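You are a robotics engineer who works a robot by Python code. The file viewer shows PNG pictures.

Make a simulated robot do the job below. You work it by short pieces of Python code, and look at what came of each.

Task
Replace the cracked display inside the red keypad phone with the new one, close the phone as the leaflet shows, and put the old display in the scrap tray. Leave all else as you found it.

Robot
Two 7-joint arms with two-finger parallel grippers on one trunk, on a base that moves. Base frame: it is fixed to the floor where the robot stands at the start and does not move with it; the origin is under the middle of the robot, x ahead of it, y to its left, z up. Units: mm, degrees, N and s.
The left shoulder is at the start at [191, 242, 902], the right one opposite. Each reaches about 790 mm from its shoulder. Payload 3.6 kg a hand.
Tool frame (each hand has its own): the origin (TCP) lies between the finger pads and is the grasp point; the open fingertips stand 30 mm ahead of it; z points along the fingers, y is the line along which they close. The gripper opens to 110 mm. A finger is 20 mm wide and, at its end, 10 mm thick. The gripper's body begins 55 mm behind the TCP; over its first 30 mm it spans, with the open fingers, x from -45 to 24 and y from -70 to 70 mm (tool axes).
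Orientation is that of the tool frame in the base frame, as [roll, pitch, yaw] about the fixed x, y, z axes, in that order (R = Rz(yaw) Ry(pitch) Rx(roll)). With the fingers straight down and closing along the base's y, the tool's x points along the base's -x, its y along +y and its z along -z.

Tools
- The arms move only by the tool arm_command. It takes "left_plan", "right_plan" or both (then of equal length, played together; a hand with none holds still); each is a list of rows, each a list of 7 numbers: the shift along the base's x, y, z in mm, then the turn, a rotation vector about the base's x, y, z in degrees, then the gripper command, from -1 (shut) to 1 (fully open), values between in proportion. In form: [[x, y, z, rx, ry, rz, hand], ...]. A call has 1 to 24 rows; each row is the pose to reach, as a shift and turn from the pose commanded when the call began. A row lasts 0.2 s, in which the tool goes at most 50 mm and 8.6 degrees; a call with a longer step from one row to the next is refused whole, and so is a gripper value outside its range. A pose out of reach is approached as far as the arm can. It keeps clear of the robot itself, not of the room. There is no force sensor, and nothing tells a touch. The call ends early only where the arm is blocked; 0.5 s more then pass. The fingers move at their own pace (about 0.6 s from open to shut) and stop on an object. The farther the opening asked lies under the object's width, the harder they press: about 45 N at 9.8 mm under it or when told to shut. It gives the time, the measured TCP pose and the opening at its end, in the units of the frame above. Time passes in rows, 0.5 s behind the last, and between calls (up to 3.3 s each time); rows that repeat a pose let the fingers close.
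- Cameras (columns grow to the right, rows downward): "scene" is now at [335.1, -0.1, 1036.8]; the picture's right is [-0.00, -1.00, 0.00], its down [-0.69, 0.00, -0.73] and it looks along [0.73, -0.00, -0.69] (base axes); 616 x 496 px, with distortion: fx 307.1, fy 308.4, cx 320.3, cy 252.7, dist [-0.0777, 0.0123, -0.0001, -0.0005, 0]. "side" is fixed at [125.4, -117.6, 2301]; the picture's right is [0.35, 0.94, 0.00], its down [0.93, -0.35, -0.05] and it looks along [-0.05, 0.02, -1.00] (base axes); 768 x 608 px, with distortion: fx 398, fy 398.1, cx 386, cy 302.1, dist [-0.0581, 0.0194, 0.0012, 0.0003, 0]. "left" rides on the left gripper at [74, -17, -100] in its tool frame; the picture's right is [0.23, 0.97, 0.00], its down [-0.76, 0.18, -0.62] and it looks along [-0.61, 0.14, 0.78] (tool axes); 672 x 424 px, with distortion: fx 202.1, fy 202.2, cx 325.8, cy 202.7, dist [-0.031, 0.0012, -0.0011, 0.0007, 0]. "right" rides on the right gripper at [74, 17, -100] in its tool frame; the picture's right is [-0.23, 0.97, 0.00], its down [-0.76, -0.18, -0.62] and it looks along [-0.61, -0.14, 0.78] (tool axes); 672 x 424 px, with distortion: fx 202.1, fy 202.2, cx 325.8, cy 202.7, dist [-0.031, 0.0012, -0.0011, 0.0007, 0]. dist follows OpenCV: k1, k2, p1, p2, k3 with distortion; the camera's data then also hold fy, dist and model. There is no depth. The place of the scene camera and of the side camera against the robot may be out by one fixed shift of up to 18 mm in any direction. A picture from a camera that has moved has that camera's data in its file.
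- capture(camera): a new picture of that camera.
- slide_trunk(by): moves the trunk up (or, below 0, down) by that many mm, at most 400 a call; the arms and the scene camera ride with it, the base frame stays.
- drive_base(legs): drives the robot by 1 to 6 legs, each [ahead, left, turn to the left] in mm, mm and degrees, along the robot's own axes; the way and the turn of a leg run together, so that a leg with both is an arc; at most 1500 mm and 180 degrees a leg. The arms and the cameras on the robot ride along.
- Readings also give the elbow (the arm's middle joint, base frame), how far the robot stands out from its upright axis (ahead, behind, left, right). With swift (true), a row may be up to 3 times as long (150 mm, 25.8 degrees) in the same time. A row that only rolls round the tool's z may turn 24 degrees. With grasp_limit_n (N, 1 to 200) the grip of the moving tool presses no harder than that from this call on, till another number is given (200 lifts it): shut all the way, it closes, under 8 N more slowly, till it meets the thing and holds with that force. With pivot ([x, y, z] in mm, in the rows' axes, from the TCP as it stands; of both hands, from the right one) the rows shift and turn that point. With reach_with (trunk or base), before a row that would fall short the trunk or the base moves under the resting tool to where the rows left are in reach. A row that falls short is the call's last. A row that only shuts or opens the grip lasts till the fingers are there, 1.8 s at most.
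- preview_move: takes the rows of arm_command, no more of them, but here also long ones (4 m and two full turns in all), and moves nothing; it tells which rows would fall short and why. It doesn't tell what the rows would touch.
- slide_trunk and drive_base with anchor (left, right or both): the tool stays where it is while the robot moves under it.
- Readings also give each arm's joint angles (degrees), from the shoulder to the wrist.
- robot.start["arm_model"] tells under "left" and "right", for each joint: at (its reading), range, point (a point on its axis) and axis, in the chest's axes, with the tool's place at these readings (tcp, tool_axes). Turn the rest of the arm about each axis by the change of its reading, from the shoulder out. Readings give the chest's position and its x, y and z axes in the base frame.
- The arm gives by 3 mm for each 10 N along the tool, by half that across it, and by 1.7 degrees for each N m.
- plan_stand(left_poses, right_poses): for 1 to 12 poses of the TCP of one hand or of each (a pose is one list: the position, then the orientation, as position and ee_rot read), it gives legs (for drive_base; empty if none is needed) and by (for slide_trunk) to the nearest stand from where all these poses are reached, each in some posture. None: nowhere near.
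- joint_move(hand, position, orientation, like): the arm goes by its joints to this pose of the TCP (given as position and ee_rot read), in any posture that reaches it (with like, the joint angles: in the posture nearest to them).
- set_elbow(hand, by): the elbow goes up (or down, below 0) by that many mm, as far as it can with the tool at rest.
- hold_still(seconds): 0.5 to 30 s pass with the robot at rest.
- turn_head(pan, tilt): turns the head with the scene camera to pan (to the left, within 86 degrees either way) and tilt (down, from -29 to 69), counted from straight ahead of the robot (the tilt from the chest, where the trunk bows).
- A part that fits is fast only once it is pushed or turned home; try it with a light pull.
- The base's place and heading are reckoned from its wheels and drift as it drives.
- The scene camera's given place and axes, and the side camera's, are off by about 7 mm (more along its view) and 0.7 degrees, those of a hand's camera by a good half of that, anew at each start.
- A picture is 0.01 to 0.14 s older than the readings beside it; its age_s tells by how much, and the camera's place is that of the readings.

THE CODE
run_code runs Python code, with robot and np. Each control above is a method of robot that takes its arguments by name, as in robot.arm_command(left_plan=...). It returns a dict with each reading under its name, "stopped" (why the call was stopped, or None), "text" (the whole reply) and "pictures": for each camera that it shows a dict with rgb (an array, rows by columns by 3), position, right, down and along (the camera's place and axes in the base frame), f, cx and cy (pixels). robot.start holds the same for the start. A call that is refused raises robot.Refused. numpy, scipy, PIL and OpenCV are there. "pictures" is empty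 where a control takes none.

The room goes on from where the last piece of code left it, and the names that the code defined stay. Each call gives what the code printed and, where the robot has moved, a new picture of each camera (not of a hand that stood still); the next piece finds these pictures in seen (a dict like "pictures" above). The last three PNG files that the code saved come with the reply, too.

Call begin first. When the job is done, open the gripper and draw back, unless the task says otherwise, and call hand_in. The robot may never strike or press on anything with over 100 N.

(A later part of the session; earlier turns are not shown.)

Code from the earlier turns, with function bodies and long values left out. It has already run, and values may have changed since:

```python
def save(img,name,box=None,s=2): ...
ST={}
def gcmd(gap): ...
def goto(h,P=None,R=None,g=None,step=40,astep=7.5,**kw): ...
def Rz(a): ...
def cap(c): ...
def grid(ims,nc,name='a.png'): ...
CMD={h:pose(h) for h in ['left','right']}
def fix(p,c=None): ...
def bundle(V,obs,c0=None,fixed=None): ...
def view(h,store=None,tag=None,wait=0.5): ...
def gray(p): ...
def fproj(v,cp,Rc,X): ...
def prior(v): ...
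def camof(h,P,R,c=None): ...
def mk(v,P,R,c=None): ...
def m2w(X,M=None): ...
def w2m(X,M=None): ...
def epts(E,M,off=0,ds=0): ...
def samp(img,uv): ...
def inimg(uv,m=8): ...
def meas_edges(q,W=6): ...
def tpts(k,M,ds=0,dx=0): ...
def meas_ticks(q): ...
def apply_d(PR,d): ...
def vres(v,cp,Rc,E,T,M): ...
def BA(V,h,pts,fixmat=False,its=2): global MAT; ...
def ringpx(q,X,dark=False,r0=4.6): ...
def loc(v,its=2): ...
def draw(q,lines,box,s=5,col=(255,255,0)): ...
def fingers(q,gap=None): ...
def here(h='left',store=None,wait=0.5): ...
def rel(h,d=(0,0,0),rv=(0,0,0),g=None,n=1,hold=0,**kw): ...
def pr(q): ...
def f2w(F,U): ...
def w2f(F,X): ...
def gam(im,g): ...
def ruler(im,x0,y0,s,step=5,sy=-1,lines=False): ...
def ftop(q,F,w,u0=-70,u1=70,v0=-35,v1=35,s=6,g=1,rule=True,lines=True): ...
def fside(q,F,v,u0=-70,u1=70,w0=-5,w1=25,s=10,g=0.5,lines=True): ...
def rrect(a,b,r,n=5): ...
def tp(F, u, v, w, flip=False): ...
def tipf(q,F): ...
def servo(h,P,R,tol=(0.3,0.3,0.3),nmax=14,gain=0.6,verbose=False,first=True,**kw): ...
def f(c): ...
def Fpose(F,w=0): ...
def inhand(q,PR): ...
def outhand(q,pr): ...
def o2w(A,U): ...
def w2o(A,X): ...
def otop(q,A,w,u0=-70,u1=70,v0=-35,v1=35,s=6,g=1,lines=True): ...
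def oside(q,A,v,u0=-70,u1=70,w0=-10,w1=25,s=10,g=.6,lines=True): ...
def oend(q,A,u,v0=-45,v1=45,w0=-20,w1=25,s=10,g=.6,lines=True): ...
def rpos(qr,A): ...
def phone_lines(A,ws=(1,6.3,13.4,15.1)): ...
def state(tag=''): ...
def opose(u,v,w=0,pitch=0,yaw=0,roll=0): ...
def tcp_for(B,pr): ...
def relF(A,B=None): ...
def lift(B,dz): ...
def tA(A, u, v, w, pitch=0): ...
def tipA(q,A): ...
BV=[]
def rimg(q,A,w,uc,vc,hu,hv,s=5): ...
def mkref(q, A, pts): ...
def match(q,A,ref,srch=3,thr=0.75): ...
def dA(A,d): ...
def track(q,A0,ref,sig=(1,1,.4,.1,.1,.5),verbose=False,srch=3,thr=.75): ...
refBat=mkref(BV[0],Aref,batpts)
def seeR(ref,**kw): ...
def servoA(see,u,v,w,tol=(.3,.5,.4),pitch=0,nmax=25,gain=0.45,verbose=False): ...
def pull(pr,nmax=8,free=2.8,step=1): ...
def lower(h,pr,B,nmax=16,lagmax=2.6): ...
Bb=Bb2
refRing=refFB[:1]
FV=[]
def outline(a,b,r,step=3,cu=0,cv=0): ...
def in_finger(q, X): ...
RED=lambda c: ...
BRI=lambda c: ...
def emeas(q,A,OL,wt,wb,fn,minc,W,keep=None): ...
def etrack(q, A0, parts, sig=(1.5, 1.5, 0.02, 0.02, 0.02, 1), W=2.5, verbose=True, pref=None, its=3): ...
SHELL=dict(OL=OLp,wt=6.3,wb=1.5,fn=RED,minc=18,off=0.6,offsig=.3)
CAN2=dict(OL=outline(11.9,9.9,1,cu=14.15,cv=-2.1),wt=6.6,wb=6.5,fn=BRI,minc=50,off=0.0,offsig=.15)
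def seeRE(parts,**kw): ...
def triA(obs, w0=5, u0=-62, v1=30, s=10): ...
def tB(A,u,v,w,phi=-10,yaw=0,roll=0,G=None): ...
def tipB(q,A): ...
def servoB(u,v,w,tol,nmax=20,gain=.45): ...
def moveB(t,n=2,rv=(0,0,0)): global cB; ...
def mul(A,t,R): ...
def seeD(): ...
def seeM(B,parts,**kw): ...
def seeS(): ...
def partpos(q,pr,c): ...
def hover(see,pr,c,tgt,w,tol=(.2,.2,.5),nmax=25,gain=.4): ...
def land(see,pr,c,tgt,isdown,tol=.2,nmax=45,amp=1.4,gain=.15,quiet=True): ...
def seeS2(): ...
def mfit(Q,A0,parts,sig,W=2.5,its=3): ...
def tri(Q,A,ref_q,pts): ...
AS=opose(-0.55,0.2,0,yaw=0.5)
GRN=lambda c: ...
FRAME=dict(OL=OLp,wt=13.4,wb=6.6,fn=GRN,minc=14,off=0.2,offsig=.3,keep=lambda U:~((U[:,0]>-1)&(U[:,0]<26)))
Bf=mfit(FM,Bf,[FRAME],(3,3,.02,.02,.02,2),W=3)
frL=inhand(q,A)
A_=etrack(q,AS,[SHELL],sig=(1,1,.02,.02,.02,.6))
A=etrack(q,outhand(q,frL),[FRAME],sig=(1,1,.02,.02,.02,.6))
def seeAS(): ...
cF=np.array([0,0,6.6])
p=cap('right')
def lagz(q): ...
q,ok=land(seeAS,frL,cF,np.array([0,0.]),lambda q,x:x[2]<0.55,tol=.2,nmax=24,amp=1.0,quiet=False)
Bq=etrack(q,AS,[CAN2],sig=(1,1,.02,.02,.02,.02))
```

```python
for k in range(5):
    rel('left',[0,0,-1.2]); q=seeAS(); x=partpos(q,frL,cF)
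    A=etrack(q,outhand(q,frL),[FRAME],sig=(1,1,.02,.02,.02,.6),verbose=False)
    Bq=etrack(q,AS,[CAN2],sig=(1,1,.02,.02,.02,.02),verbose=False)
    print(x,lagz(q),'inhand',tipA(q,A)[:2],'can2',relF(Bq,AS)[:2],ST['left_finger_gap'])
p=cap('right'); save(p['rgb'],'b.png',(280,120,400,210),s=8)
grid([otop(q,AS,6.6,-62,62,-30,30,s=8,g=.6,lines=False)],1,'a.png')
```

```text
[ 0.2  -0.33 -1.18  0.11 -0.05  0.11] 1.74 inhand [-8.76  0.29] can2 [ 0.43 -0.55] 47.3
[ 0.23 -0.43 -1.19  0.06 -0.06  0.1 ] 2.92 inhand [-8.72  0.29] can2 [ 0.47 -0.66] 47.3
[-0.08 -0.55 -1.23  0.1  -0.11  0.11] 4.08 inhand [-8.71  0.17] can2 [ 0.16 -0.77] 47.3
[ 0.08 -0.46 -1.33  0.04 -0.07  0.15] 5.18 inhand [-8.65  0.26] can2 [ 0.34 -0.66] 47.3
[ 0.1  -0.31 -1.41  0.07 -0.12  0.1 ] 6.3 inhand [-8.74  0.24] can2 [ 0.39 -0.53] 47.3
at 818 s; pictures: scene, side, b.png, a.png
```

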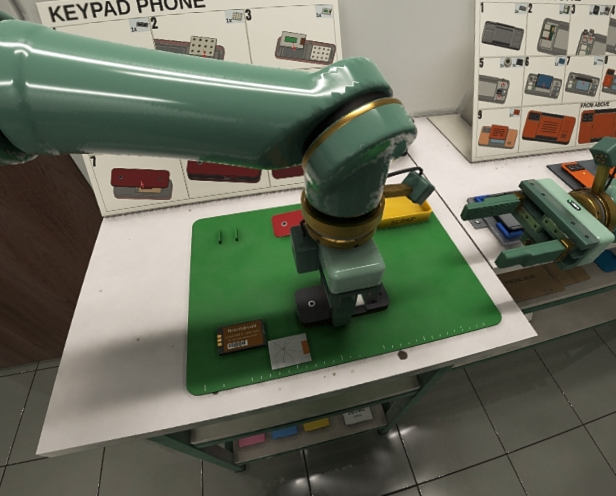

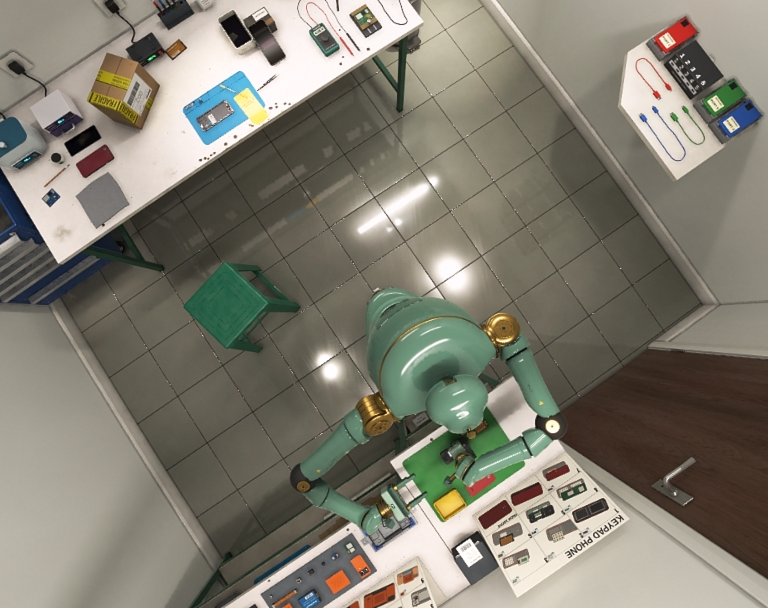

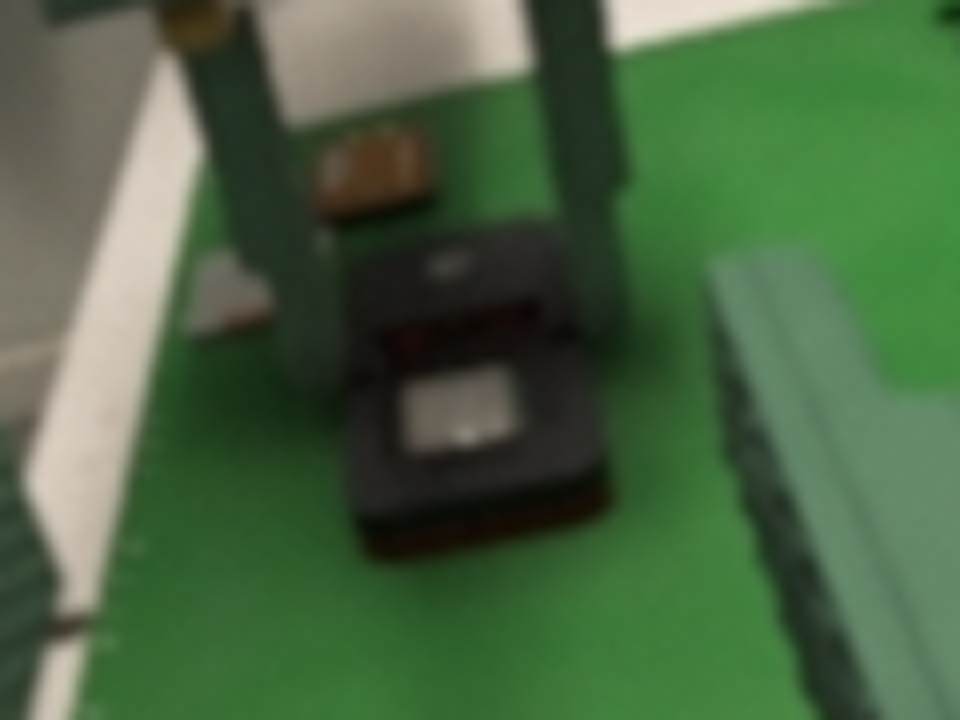

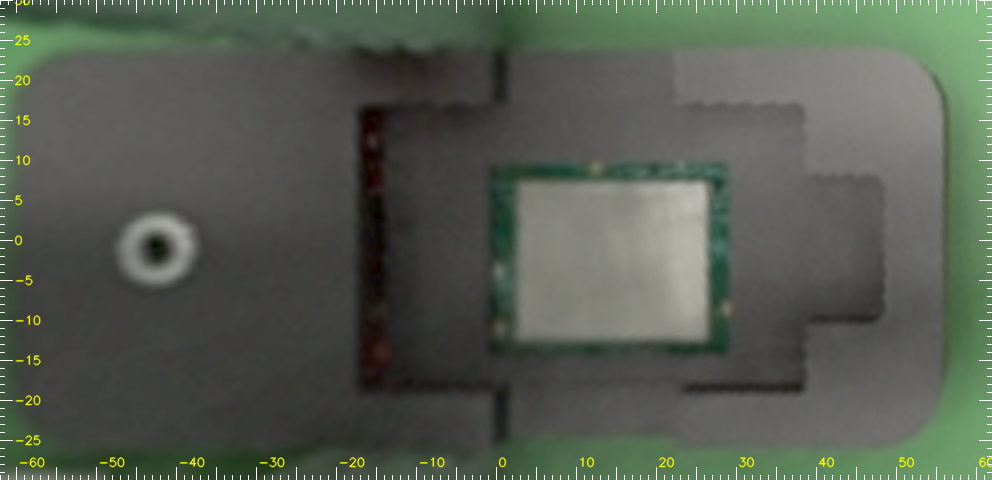

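```python
rel('left',[0,0,6],n=3); q=seeAS(); print(partpos(q,frL,cF),lagz(q))
rel('left',[0,0,6],n=4); q=seeAS(); print(partpos(q,frL,cF),lagz(q))
A=outhand(q,frL)
Bq=etrack(q,A,[CAN2],sig=(2,2,.02,.02,.02,.02),W=3.5); print('can2 rel frame',relF(Bq,A))
p=cap('right'); save(p['rgb'],'b.png',(280,120,400,210),s=8)
grid([otop(q,A,8,-62,62,-30,30,s=8,g=.6,lines=False),otop(FV[0],FV[0]['A'],8,-62,62,-30,30,s=8,g=.6,lines=False)],1,'a.png')
print([tipA(z,z['A']) for z in FV])
```

```text
[ 0.23  0.44 -0.65 -0.    0.01  0.09] 1.07
[ 0.54  0.02  5.42 -0.02  0.02  0.07] 1.14
   etrack d [-0.23 -0.43  0.    0.    0.   -0.    0.04] [[(8, 0.02), (8, 0.01), (7, -0.03), (7, 0.01)]] pts 0
can2 rel frame [-0.23 -0.43  0.    0.    0.   -0.  ]
[array([-43.9 ,  -1.19,  44.1 ,  -0.35,   0.1 ,   0.2 ]), array([-9.26, -0.86, 27.84, -0.44,  0.1 ,  0.2 ])]
at 821 s; pictures: scene, left, side, b.png, a.png
```

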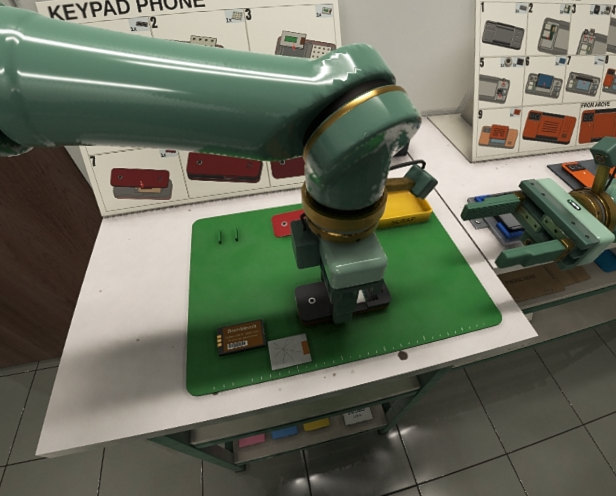

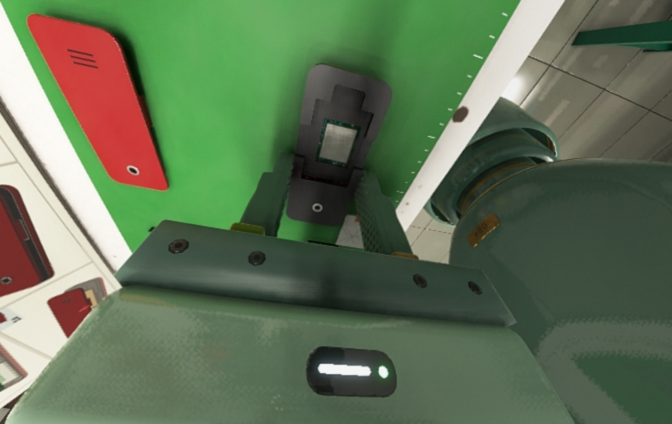

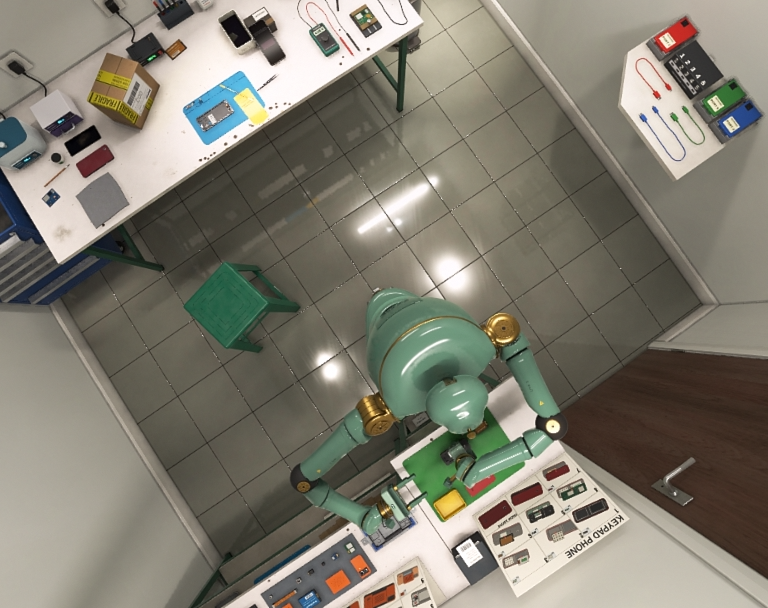

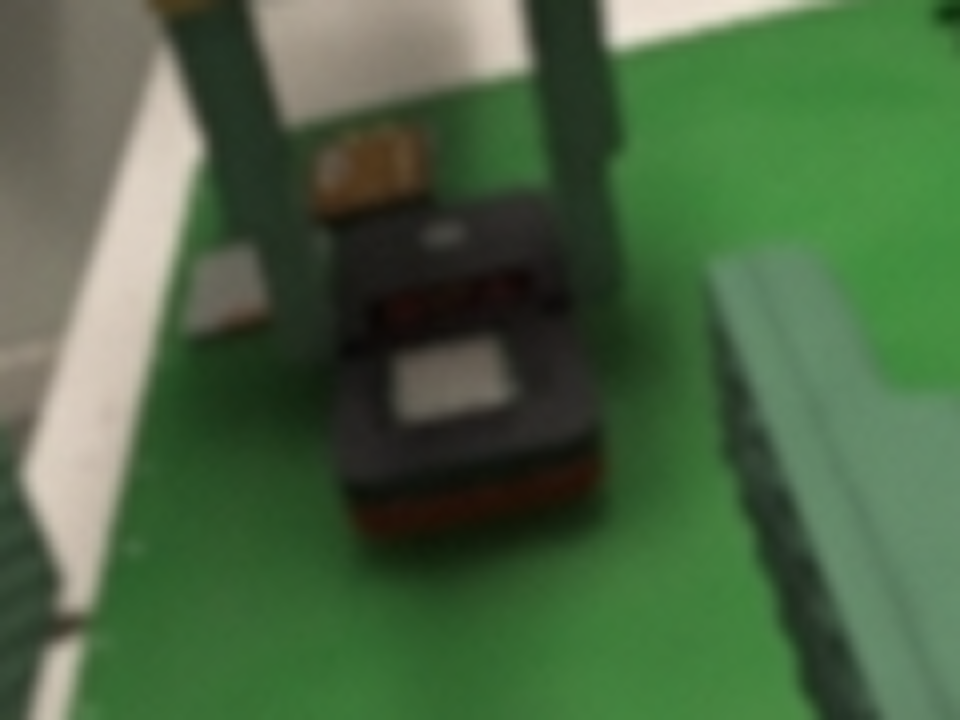

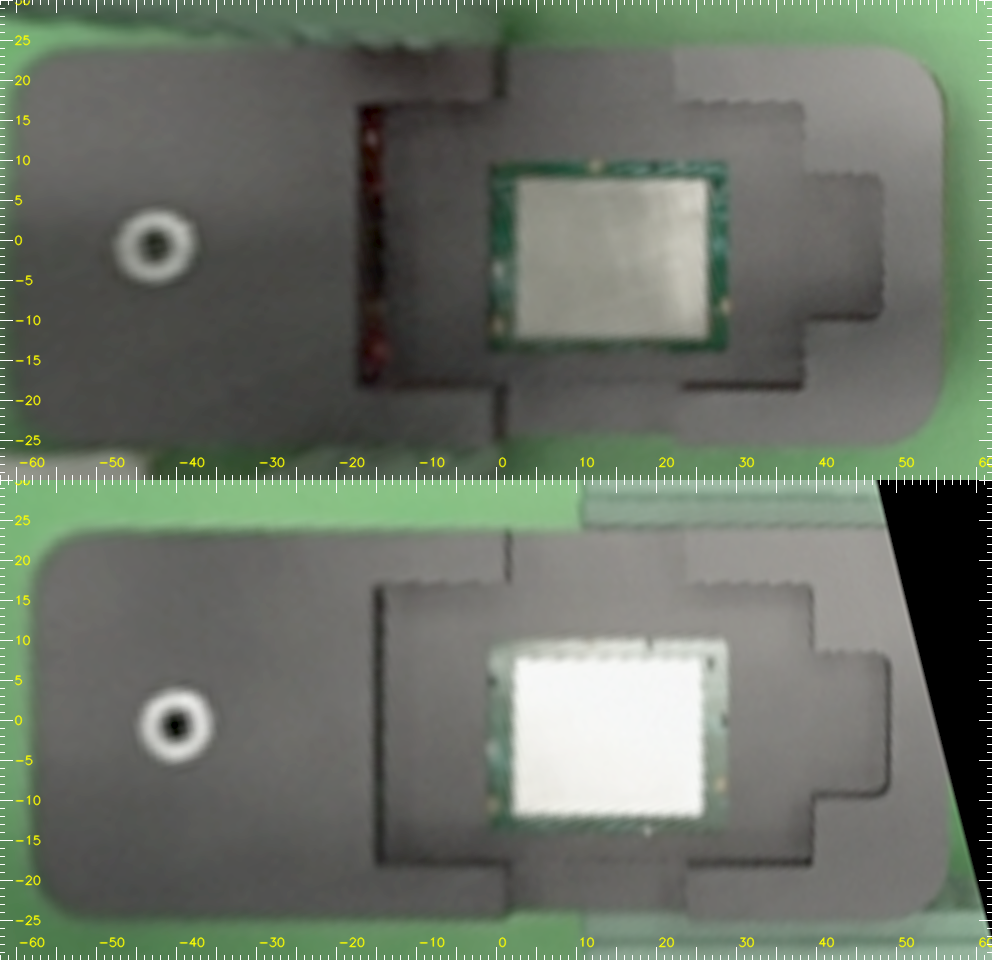

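```python
q=lower('left',frL,lift(AS,-0.6))
rel('left',g=gcmd(58),hold=3)
rel('left',[0,0,20],n=3)
FW=[]
for (u,v,w) in [(-9.3,-0.9,27.8),(-25,0,45),(-44,-1,44)]:
    goto('left',*tA(AS,u,v,w),g=gcmd(70),step=20); q=here(store=FW)
AP=mfit(FW,AS,[FRAME],(1,1,.02,.02,.02,1))
AP2=mfit(FW,AS,[FRAME],(1,1,1,.5,.5,1))
AP3=mfit(FW,AS,[CAN2],(1,1,1,.02,.02,1))
grid([otop(FW[0],AP,8,-62,62,-30,30,s=8,g=.6,lines=False),otop(FV[1],FV[1]['A'],8,-62,62,-30,30,s=8,g=.6,lines=False)],1,'a.png')
```

```text
[ 0.61 -0.04  1.43 -0.07  0.01  0.08] lag -0.57
   [-0.41 -0.31  0.68 -0.02  0.03  0.09] lag -0.32
   [-0.17 -0.05 -0.42 -0.   -0.03  0.09] lag -0.43
   [-0.19 -0.27 -0.46  0.03 -0.03  0.1 ] lag 0.53
   [-0.17 -0.63 -0.57  0.06 -0.06  0.12] lag 1.41
   mfit [-0.25 -0.36 -0.   -0.   -0.    0.53] off [0.2] n 176 mad 0.07
   mfit [-0.42 -0.43 -0.5  -0.11 -0.06  0.55] off [0.29] n 177 mad 0.05
   mfit [-0.67 -0.79 -0.36  0.    0.    0.55] off [-0.] n 86 mad 0.05
at 833 s; pictures: scene, left, side, a.png
```

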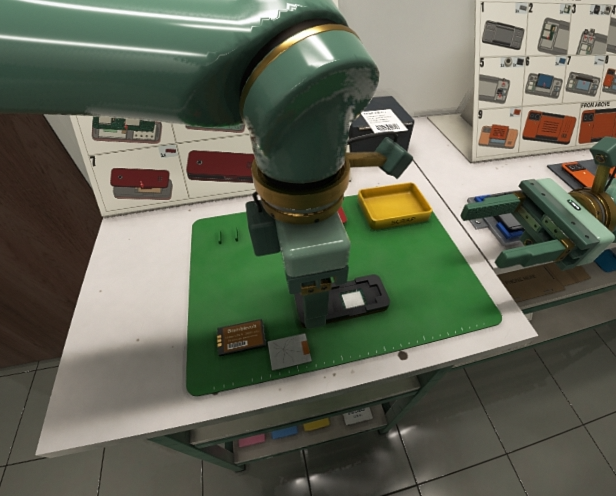

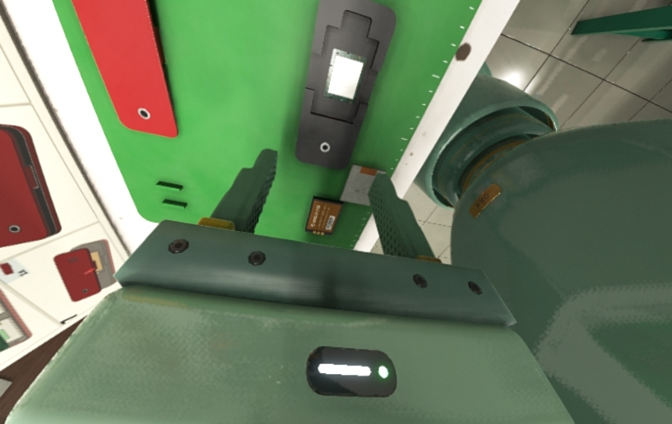

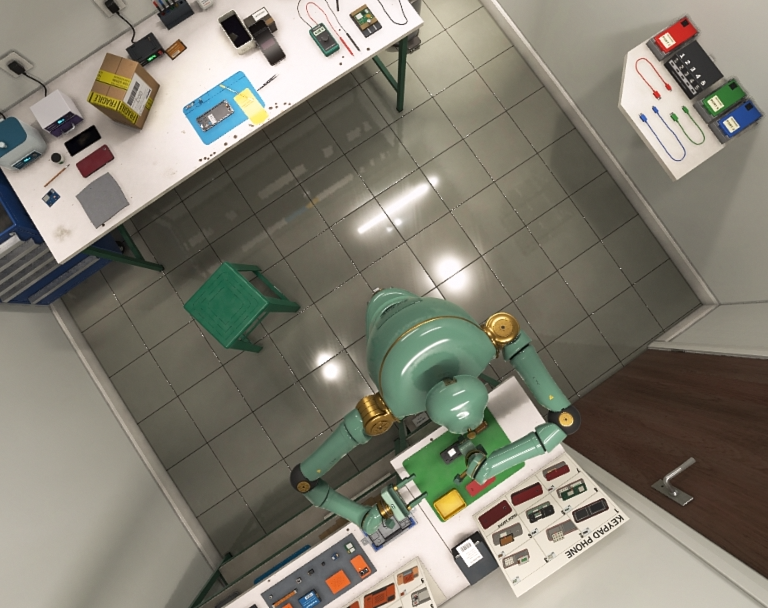

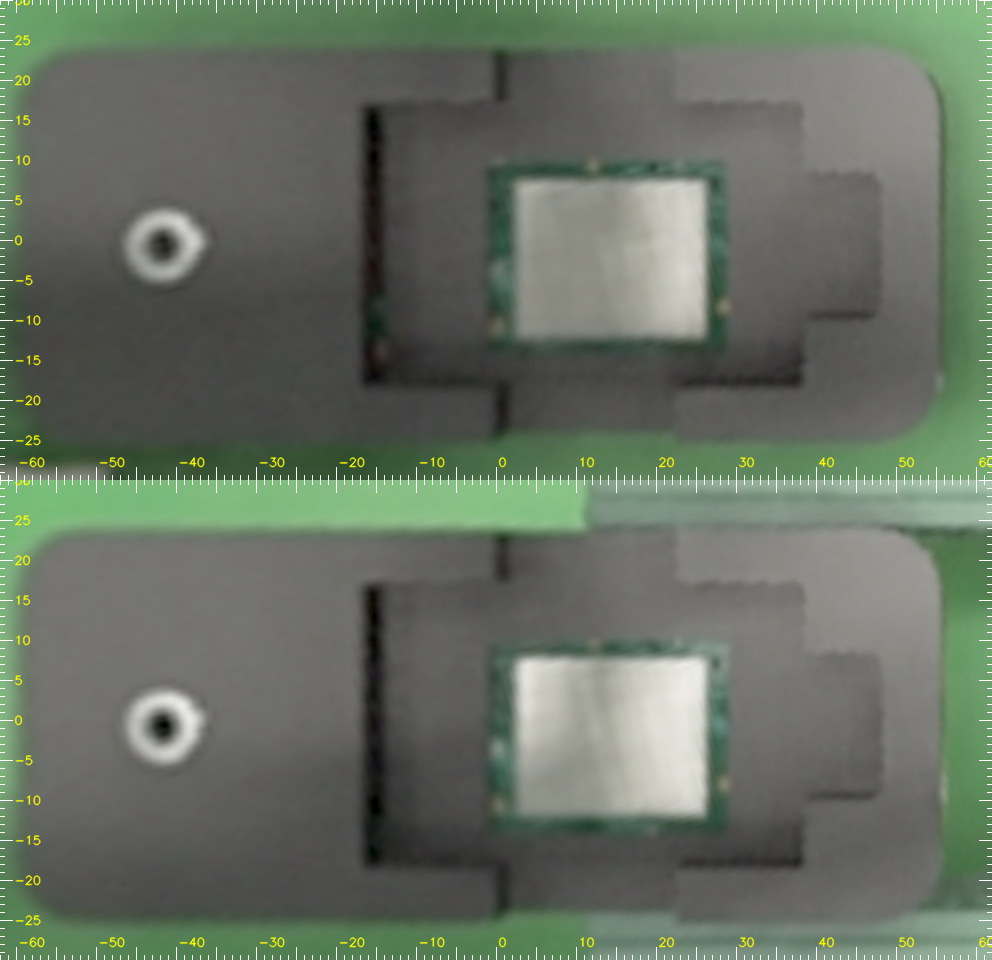

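```python
AP=opose(-0.4,-0.42,-0.45,yaw=0.55)
print(relF(Bb))
BM=[]
goto('left',*tA(Bb,13,0,55),step=30)
for (u,v,w) in [(13,0,45),(-25,0,40),(-10,0,32)]:
    goto('left',*tA(Bb,u,v,w),g=gcmd(70),step=20); q=here(store=BM); print(tipA(q,Bb))
    try: print(relF(track(q,Bb,refBat[1:],sig=(1,1,.3,.1,.1,1),verbose=True)))
    except Exception as e: print(e)
print([tipA(z,z['A']) for z in BV])
grid([otop(BM[1],Bb,13.3,-25,55,-25,25,s=8,g=.7,lines=False),otop(BM[2],Bb,13.3,-25,55,-25,25,s=8,g=.7,lines=False)]+[otop(z,z['A'],13.3,-25,55,-25,25,s=8,g=.7,lines=False) for z in BV[:2]],2,'a.png')
```

```text
[-138.11  -19.72   -7.93   -0.17    0.      0.44]
[14.33  1.37 45.97  0.13  0.05  0.07]
   track d [ 0.06 -0.1  -0.04 -0.01  0.02 -0.04] n 7 / 7 res 0.17 ncc [0.93 0.97 0.98 0.84 0.96 0.95 0.97]
[-138.05  -19.82   -7.96   -0.18    0.03    0.4 ]
[-23.     0.54  40.73   0.1    0.08   0.05]
   track d [-0.1  -0.01  0.01  0.    0.02 -0.02] n 7 / 7 res 0.16 ncc [0.93 0.98 0.99 0.92 0.97 0.97 0.99]
[-138.21  -19.74   -7.92   -0.17    0.02    0.42]
[-10.61  -0.67  32.2    0.11   0.03   0.06]
   track d [-0.05 -0.02  0.03 -0.    0.02  0.05] n 7 / 7 res 0.18 ncc [0.92 0.98 0.98 0.9  0.97 0.98 0.98]
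[-138.15  -19.74   -7.9    -0.17    0.03    0.49]
[array([-39.96,  -0.78,  44.55,  -0.06,  -0.11,   0.27]), array([-19.57,  32.98,  33.46,  -0.03,  -0.13,   0.24]), array([14.72, -0.53, 23.9 , -0.09, -0.04,  0.17])]
at 837 s; pictures: scene, left, side, a.png
```

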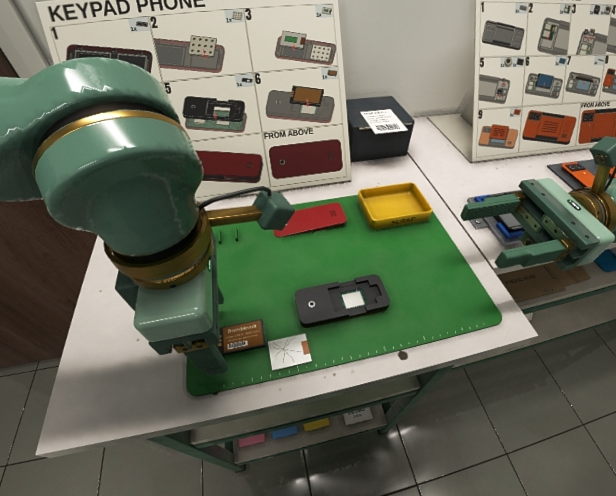

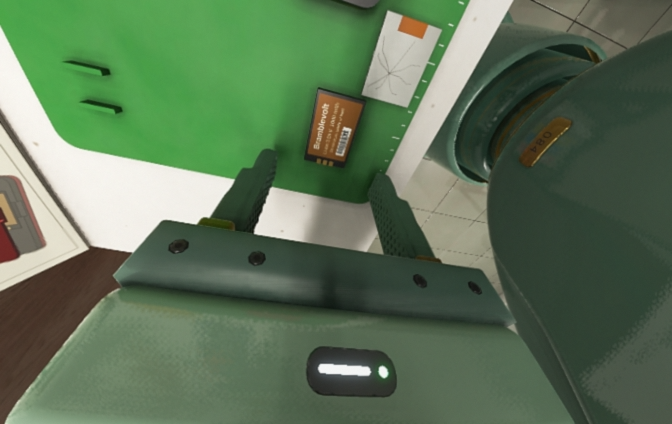

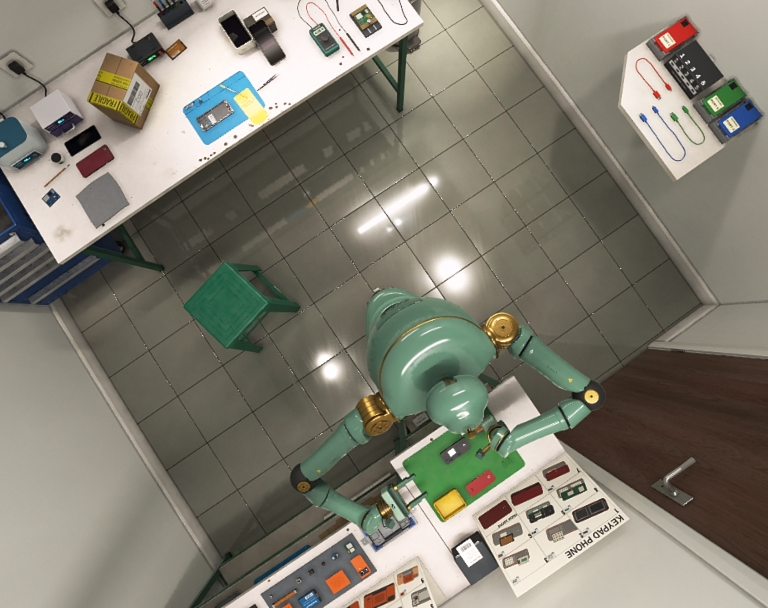

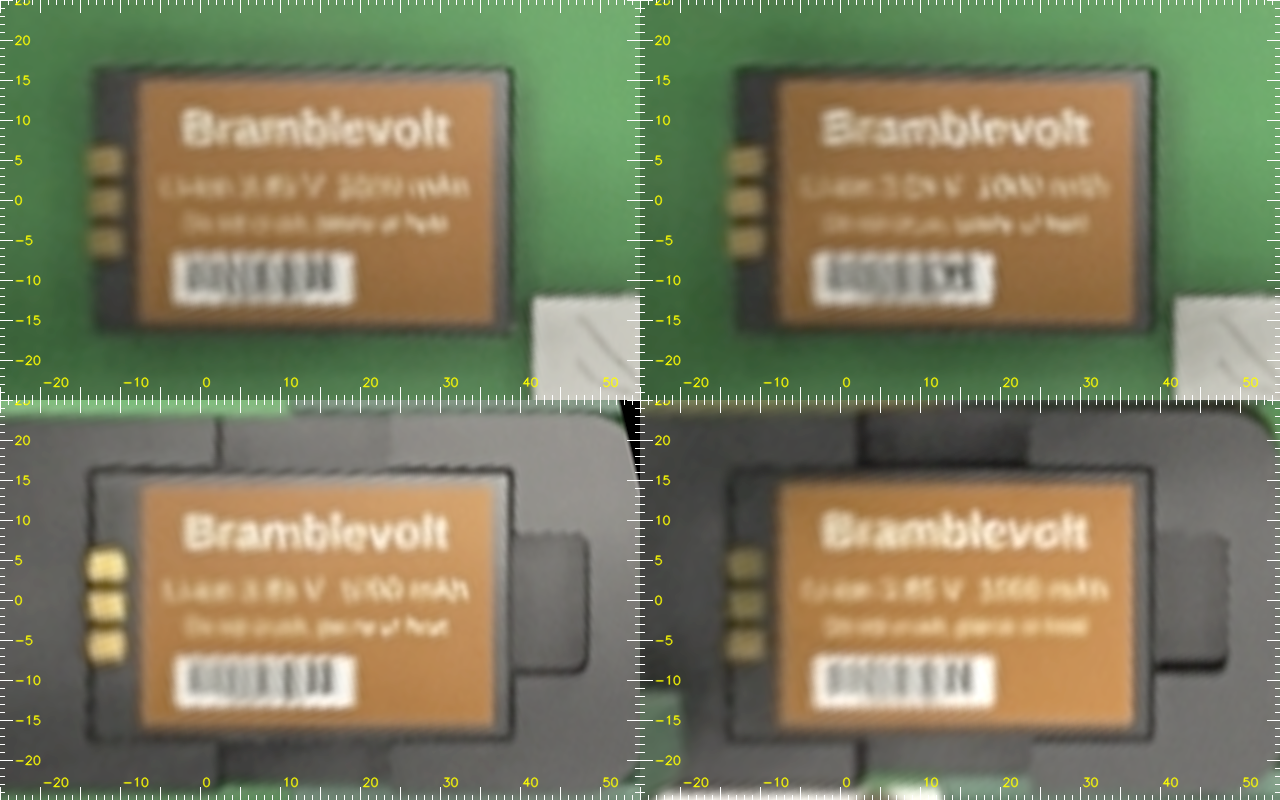

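```python
Bb=track(BM[2],Bb,refBat[1:],sig=(1,1,.1,.1,.1,1))
refB2=mkref(BM[2],Bb,[(-10,0,13.4,6),(3,8,13.4,4.5),(25,8,13.4,5),(4,-8,13.4,4.5),(17,-7,13.4,4.5),(35,9,13.4,4),(33,-11,13.4,5.5),(14,8,13.4,4.5)])
def seeB():
    q=here(); q['A']=track(q,Bb,refB2,sig=(1,1,.05,.05,.05,.6),srch=2.4); return q
goto('left',*tA(Bb,13,0,22),g=gcmd(46),step=15)
q=servoA(seeB,13.1,0,16,tol=(.6,.6,.8))
q=servoA(seeB,13.1,0,10.1,tol=(.25,.4,.4))
print(relF(q['A']))
rel('left',g=gcmd(39),hold=1)
rel('left',g=-1,hold=6,grasp_limit_n=15)
q=here(); A=track(q,Bb,refB2,sig=(1,1,.05,.05,.05,.6),srch=2.4,verbose=True); print(relF(A),tipA(q,A),ST['left_finger_gap']); baL=inhand(q,A)
grid([otop(q,A,13.3,-25,55,-25,25,s=10,g=.7,lines=False)],1,'a.png')
```

```text
servoA 2 [12.9   0.29 16.13 -0.15  0.31 -0.  ]
servoA 3 [12.88 -0.08 10.41 -0.15  0.3   0.07]
[-138.06  -19.71   -7.92   -0.18    0.03    0.44]
   track d [ 0.21  0.27  0.   -0.    0.   -0.05] n 7 / 8 res 0.09 ncc [0.95 0.95 0.96 0.96 0.95 0.98 0.94]
[-137.95  -19.48   -7.92   -0.18    0.03    0.44] [13.06 -0.07 10.69 -0.2   0.32  0.05] 33.3
at 847 s; pictures: scene, left, side, a.png
```

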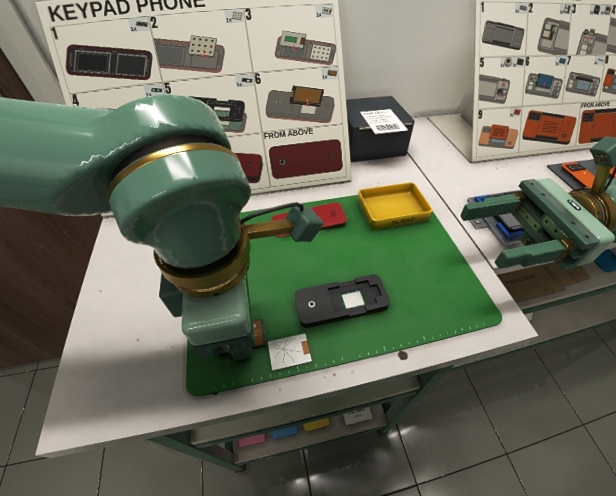

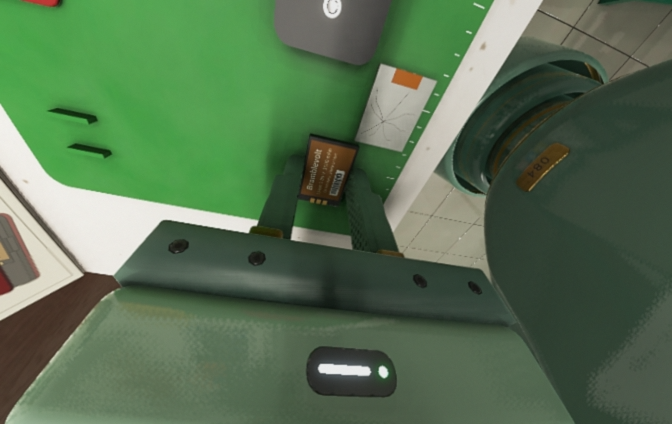

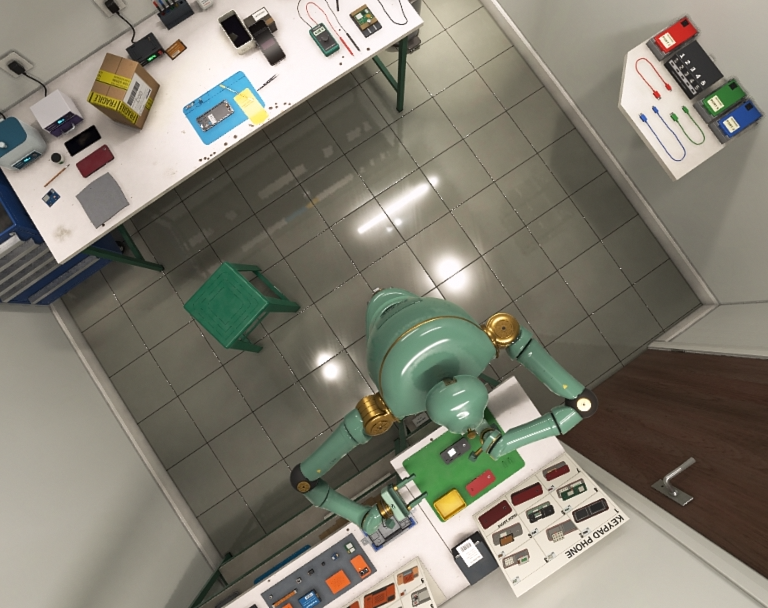

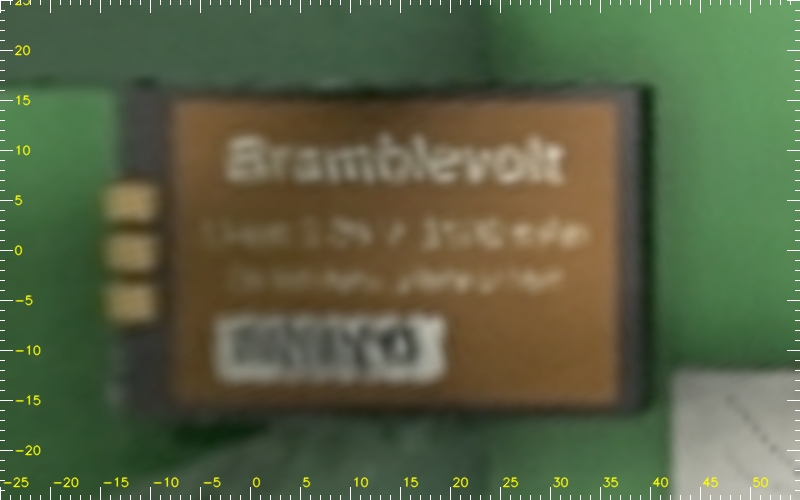

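```python
rel('left',[0,0,8],n=4); rel('left',[0,0,27],n=3)
q=here(); A=track(q,outhand(q,baL),refB2,sig=(1,1,.05,.05,.05,.6),srch=2.4,verbose=True); print(tipA(q,A),ST['left_finger_gap']); baL=inhand(q,A)
goto('left',*tcp_for(lift(AP,27),baL),step=22)
goto('left',*tcp_for(lift(AP,10),baL),step=10)
q=here(); A=track(q,outhand(q,baL),refB2,sig=(1,1,.05,.05,.05,.6),srch=2.4,verbose=True); print(tipA(q,A)); baL=inhand(q,A)
A_=etrack(q,AP,[FRAME],sig=(1,1,.02,.02,.02,.6)); print(relF(A_))
print(relF(A,AP))
grid([otop(q,AP,13.4,-62,62,-30,30,s=8,g=.6,lines=False)],1,'a.png')
```

```text
track d [ 0.01 -0.04  0.   -0.    0.    0.08] n 8 / 8 res 0.1 ncc [0.79 0.96 0.95 0.97 0.97 0.95 0.98 0.94]
[13.05 -0.04 10.68 -0.19  0.31 -0.03] 33.3
   track d [-0.03  0.02  0.   -0.    0.   -0.16] n 7 / 8 res 0.09 ncc [0.94 0.92 0.96 0.96 0.91 0.98 0.95]
[13.08 -0.02 10.68 -0.19  0.31  0.13]
   etrack d [ 0.15 -0.08 -0.   -0.   -0.    0.02  0.24] [[0, (5, -0.05), (7, -0.01), (7, 0.01)]] pts 0
[-0.25 -0.49 -0.45 -0.   -0.    0.57]
[-0.63 -0.37 11.07 -0.23  0.03 -0.12]
at 853 s; pictures: scene, left, side, a.png
```

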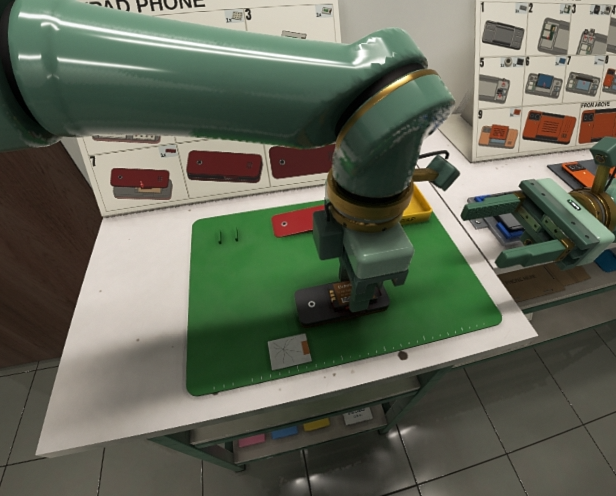

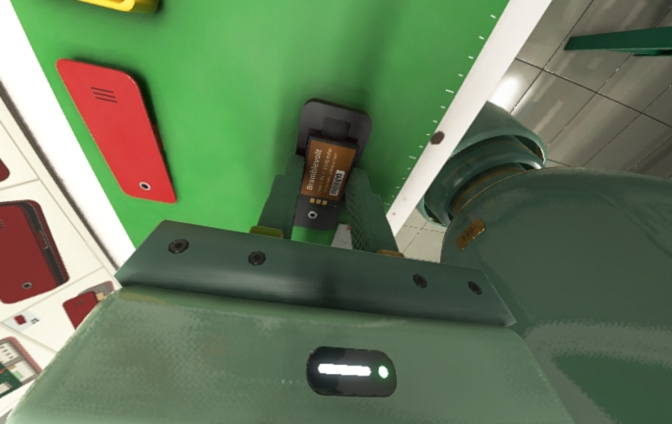

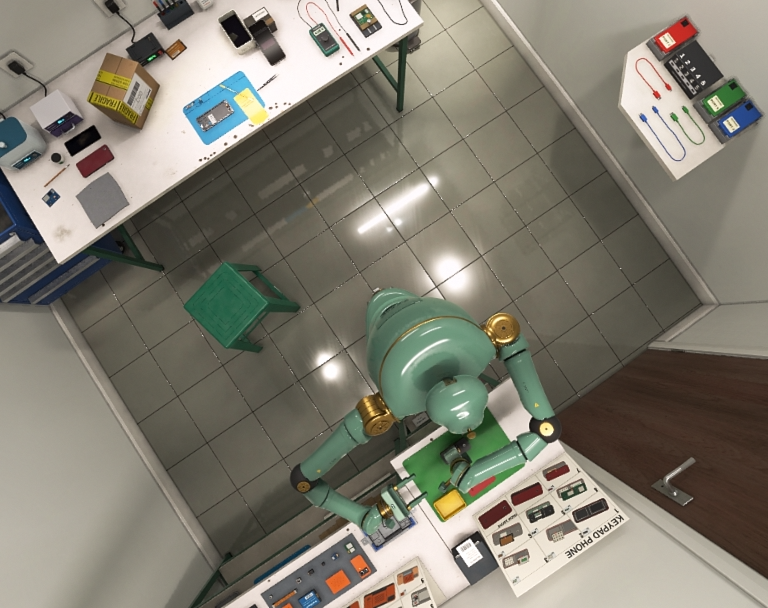

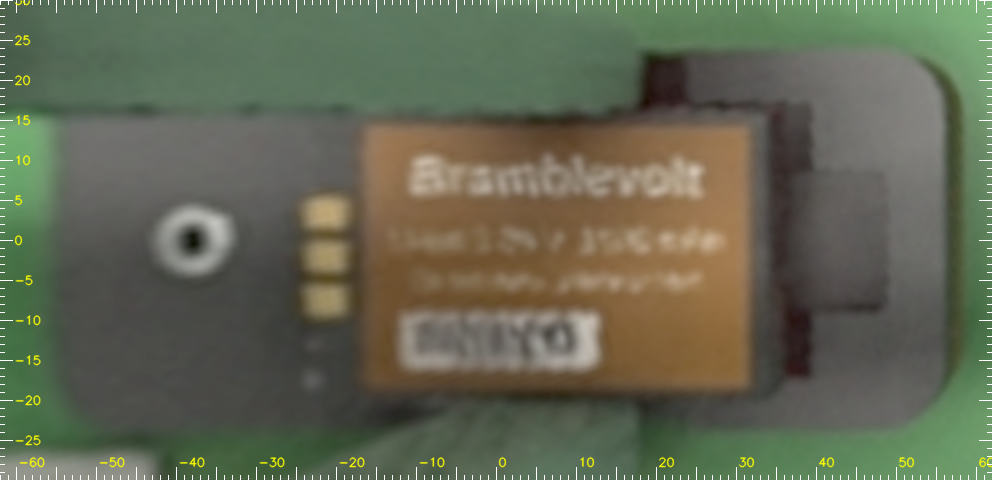

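```python
refR2=mkref(FW[0],AP,[(-38,0,13.5,6.5)])
def seeP():
    global AP
    q=here(); q['A']=etrack(q,AP,[FRAME],sig=(1,1,.02,.02,.02,.4),verbose=False,pref=refR2); return q
cA=np.array([12.7,0,8.])
q=seeP(); print(relF(q['A']))
q=hover(seeP,baL,cA,np.array([0,0.]),6.6,tol=(.3,.3,.6),nmax=12)
ent=False
for k in range(14):
    x=partpos(q,baL,cA); e=-x[:2]
    rel('left',AP[1].apply([*(e*.25),-(x[2]-4.0)])); q=seeP(); x=partpos(q,baL,cA); print('down',x,lagz(q),relF(q['A'])[[0,1,5]])
    if x[2]<4.6: ent=True; break
    rel('left',AP[1].apply([*(-x[:2]*.25),2.2+max(0,lagz(q)-1.5)])); q=seeP(); print('  up',partpos(q,baL,cA),lagz(q))
print(ent)
grid([otop(q,q['A'],13.4,-62,62,-30,30,s=8,g=.6,lines=False)],1,'a.png')
```

```text
[-0.23 -0.41 -0.45 -0.   -0.    0.47]
hover 5 [ 0.14  0.19  6.17 -0.22  0.02 -0.01]
down [ 0.11 -0.17  4.53 -0.23  0.01 -0.01] 1.06 [-0.26 -0.41  0.44]
True
at 860 s; pictures: scene, left, side, a.png
```

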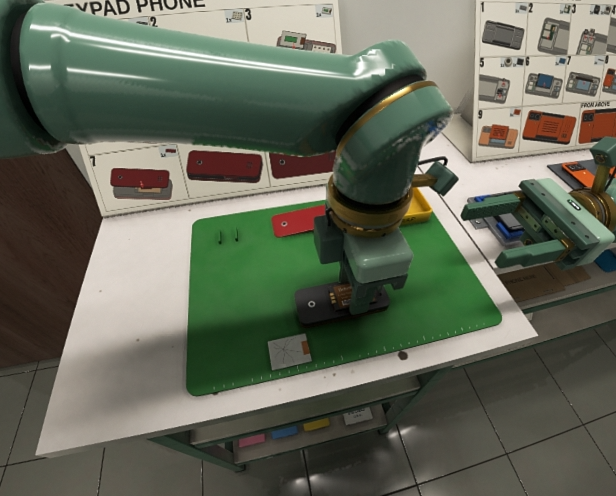

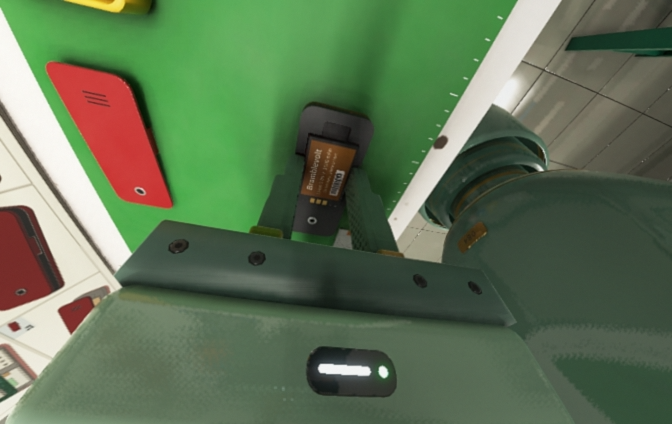

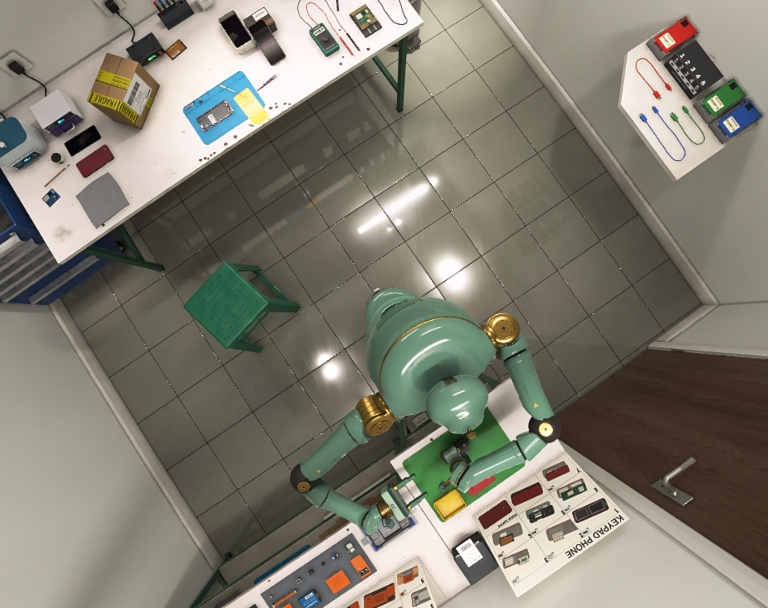

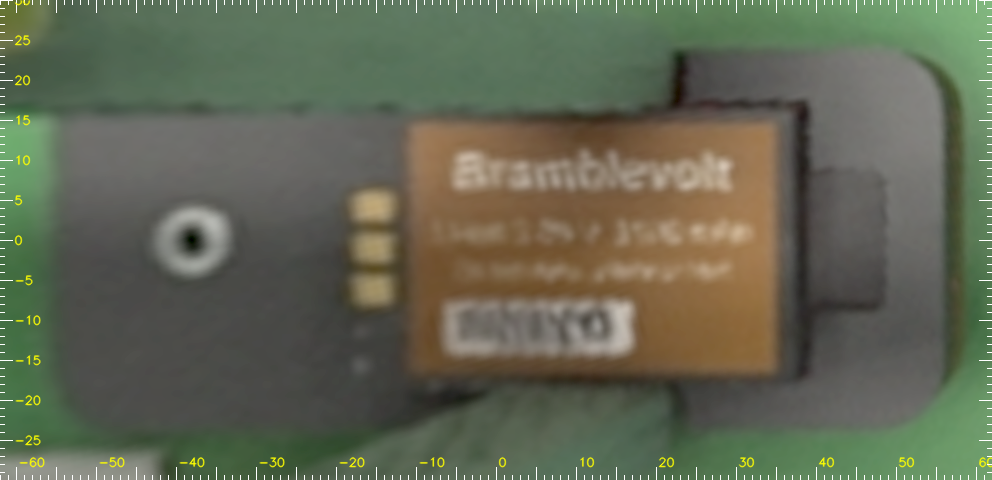

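```python
for k in range(9):
    x=partpos(q,baL,cA); e=-x[:2]
    rel('left',AP[1].apply([*(e*.2),-1.0])); q=seeP(); x=partpos(q,baL,cA); AP=q['A']
    A=track(q,outhand(q,baL),refB2,sig=(1,1,.05,.05,.05,.6),srch=2.4)
    print('down',x,lagz(q),relF(q['A'])[[0,1,5]],'inhand',tipA(q,A)[:2])
    if lagz(q)>2.3: break
grid([otop(q,q['A'],13.4,-62,62,-30,30,s=8,g=.6,lines=False)],1,'a.png')
p=cap('right'); save(p['rgb'],'b.png',(280,120,400,210),s=8)
```

```text
down [ 0.4   0.34  3.8  -0.21  0.01  0.  ] 1.33 [-0.32 -0.51  0.45] inhand [13.09 -0.03]
down [-0.34  0.2   2.15 -0.23  0.01  0.07] 0.69 [-0.5  -0.49  0.36] inhand [13.1  -0.03]
down [-0.33  0.2   2.24 -0.22  0.02  0.07] 1.77 [-0.53 -0.45  0.35] inhand [13.1  -0.02]
down [-0.17  0.55  0.51 -0.22  0.01  0.09] 1.05 [-0.44 -0.29  0.32] inhand [13.08 -0.01]
down [-0.21  0.11 -0.08 -0.23  0.02  0.09] 1.46 [-0.43 -0.28  0.33] inhand [13.08 -0.01]
down [-0.11 -0.04 -0.21 -0.2   0.03  0.07] 2.32 [-0.44 -0.25  0.37] inhand [13.08 -0.01]
at 865 s; pictures: scene, left, side, a.png, b.png
```

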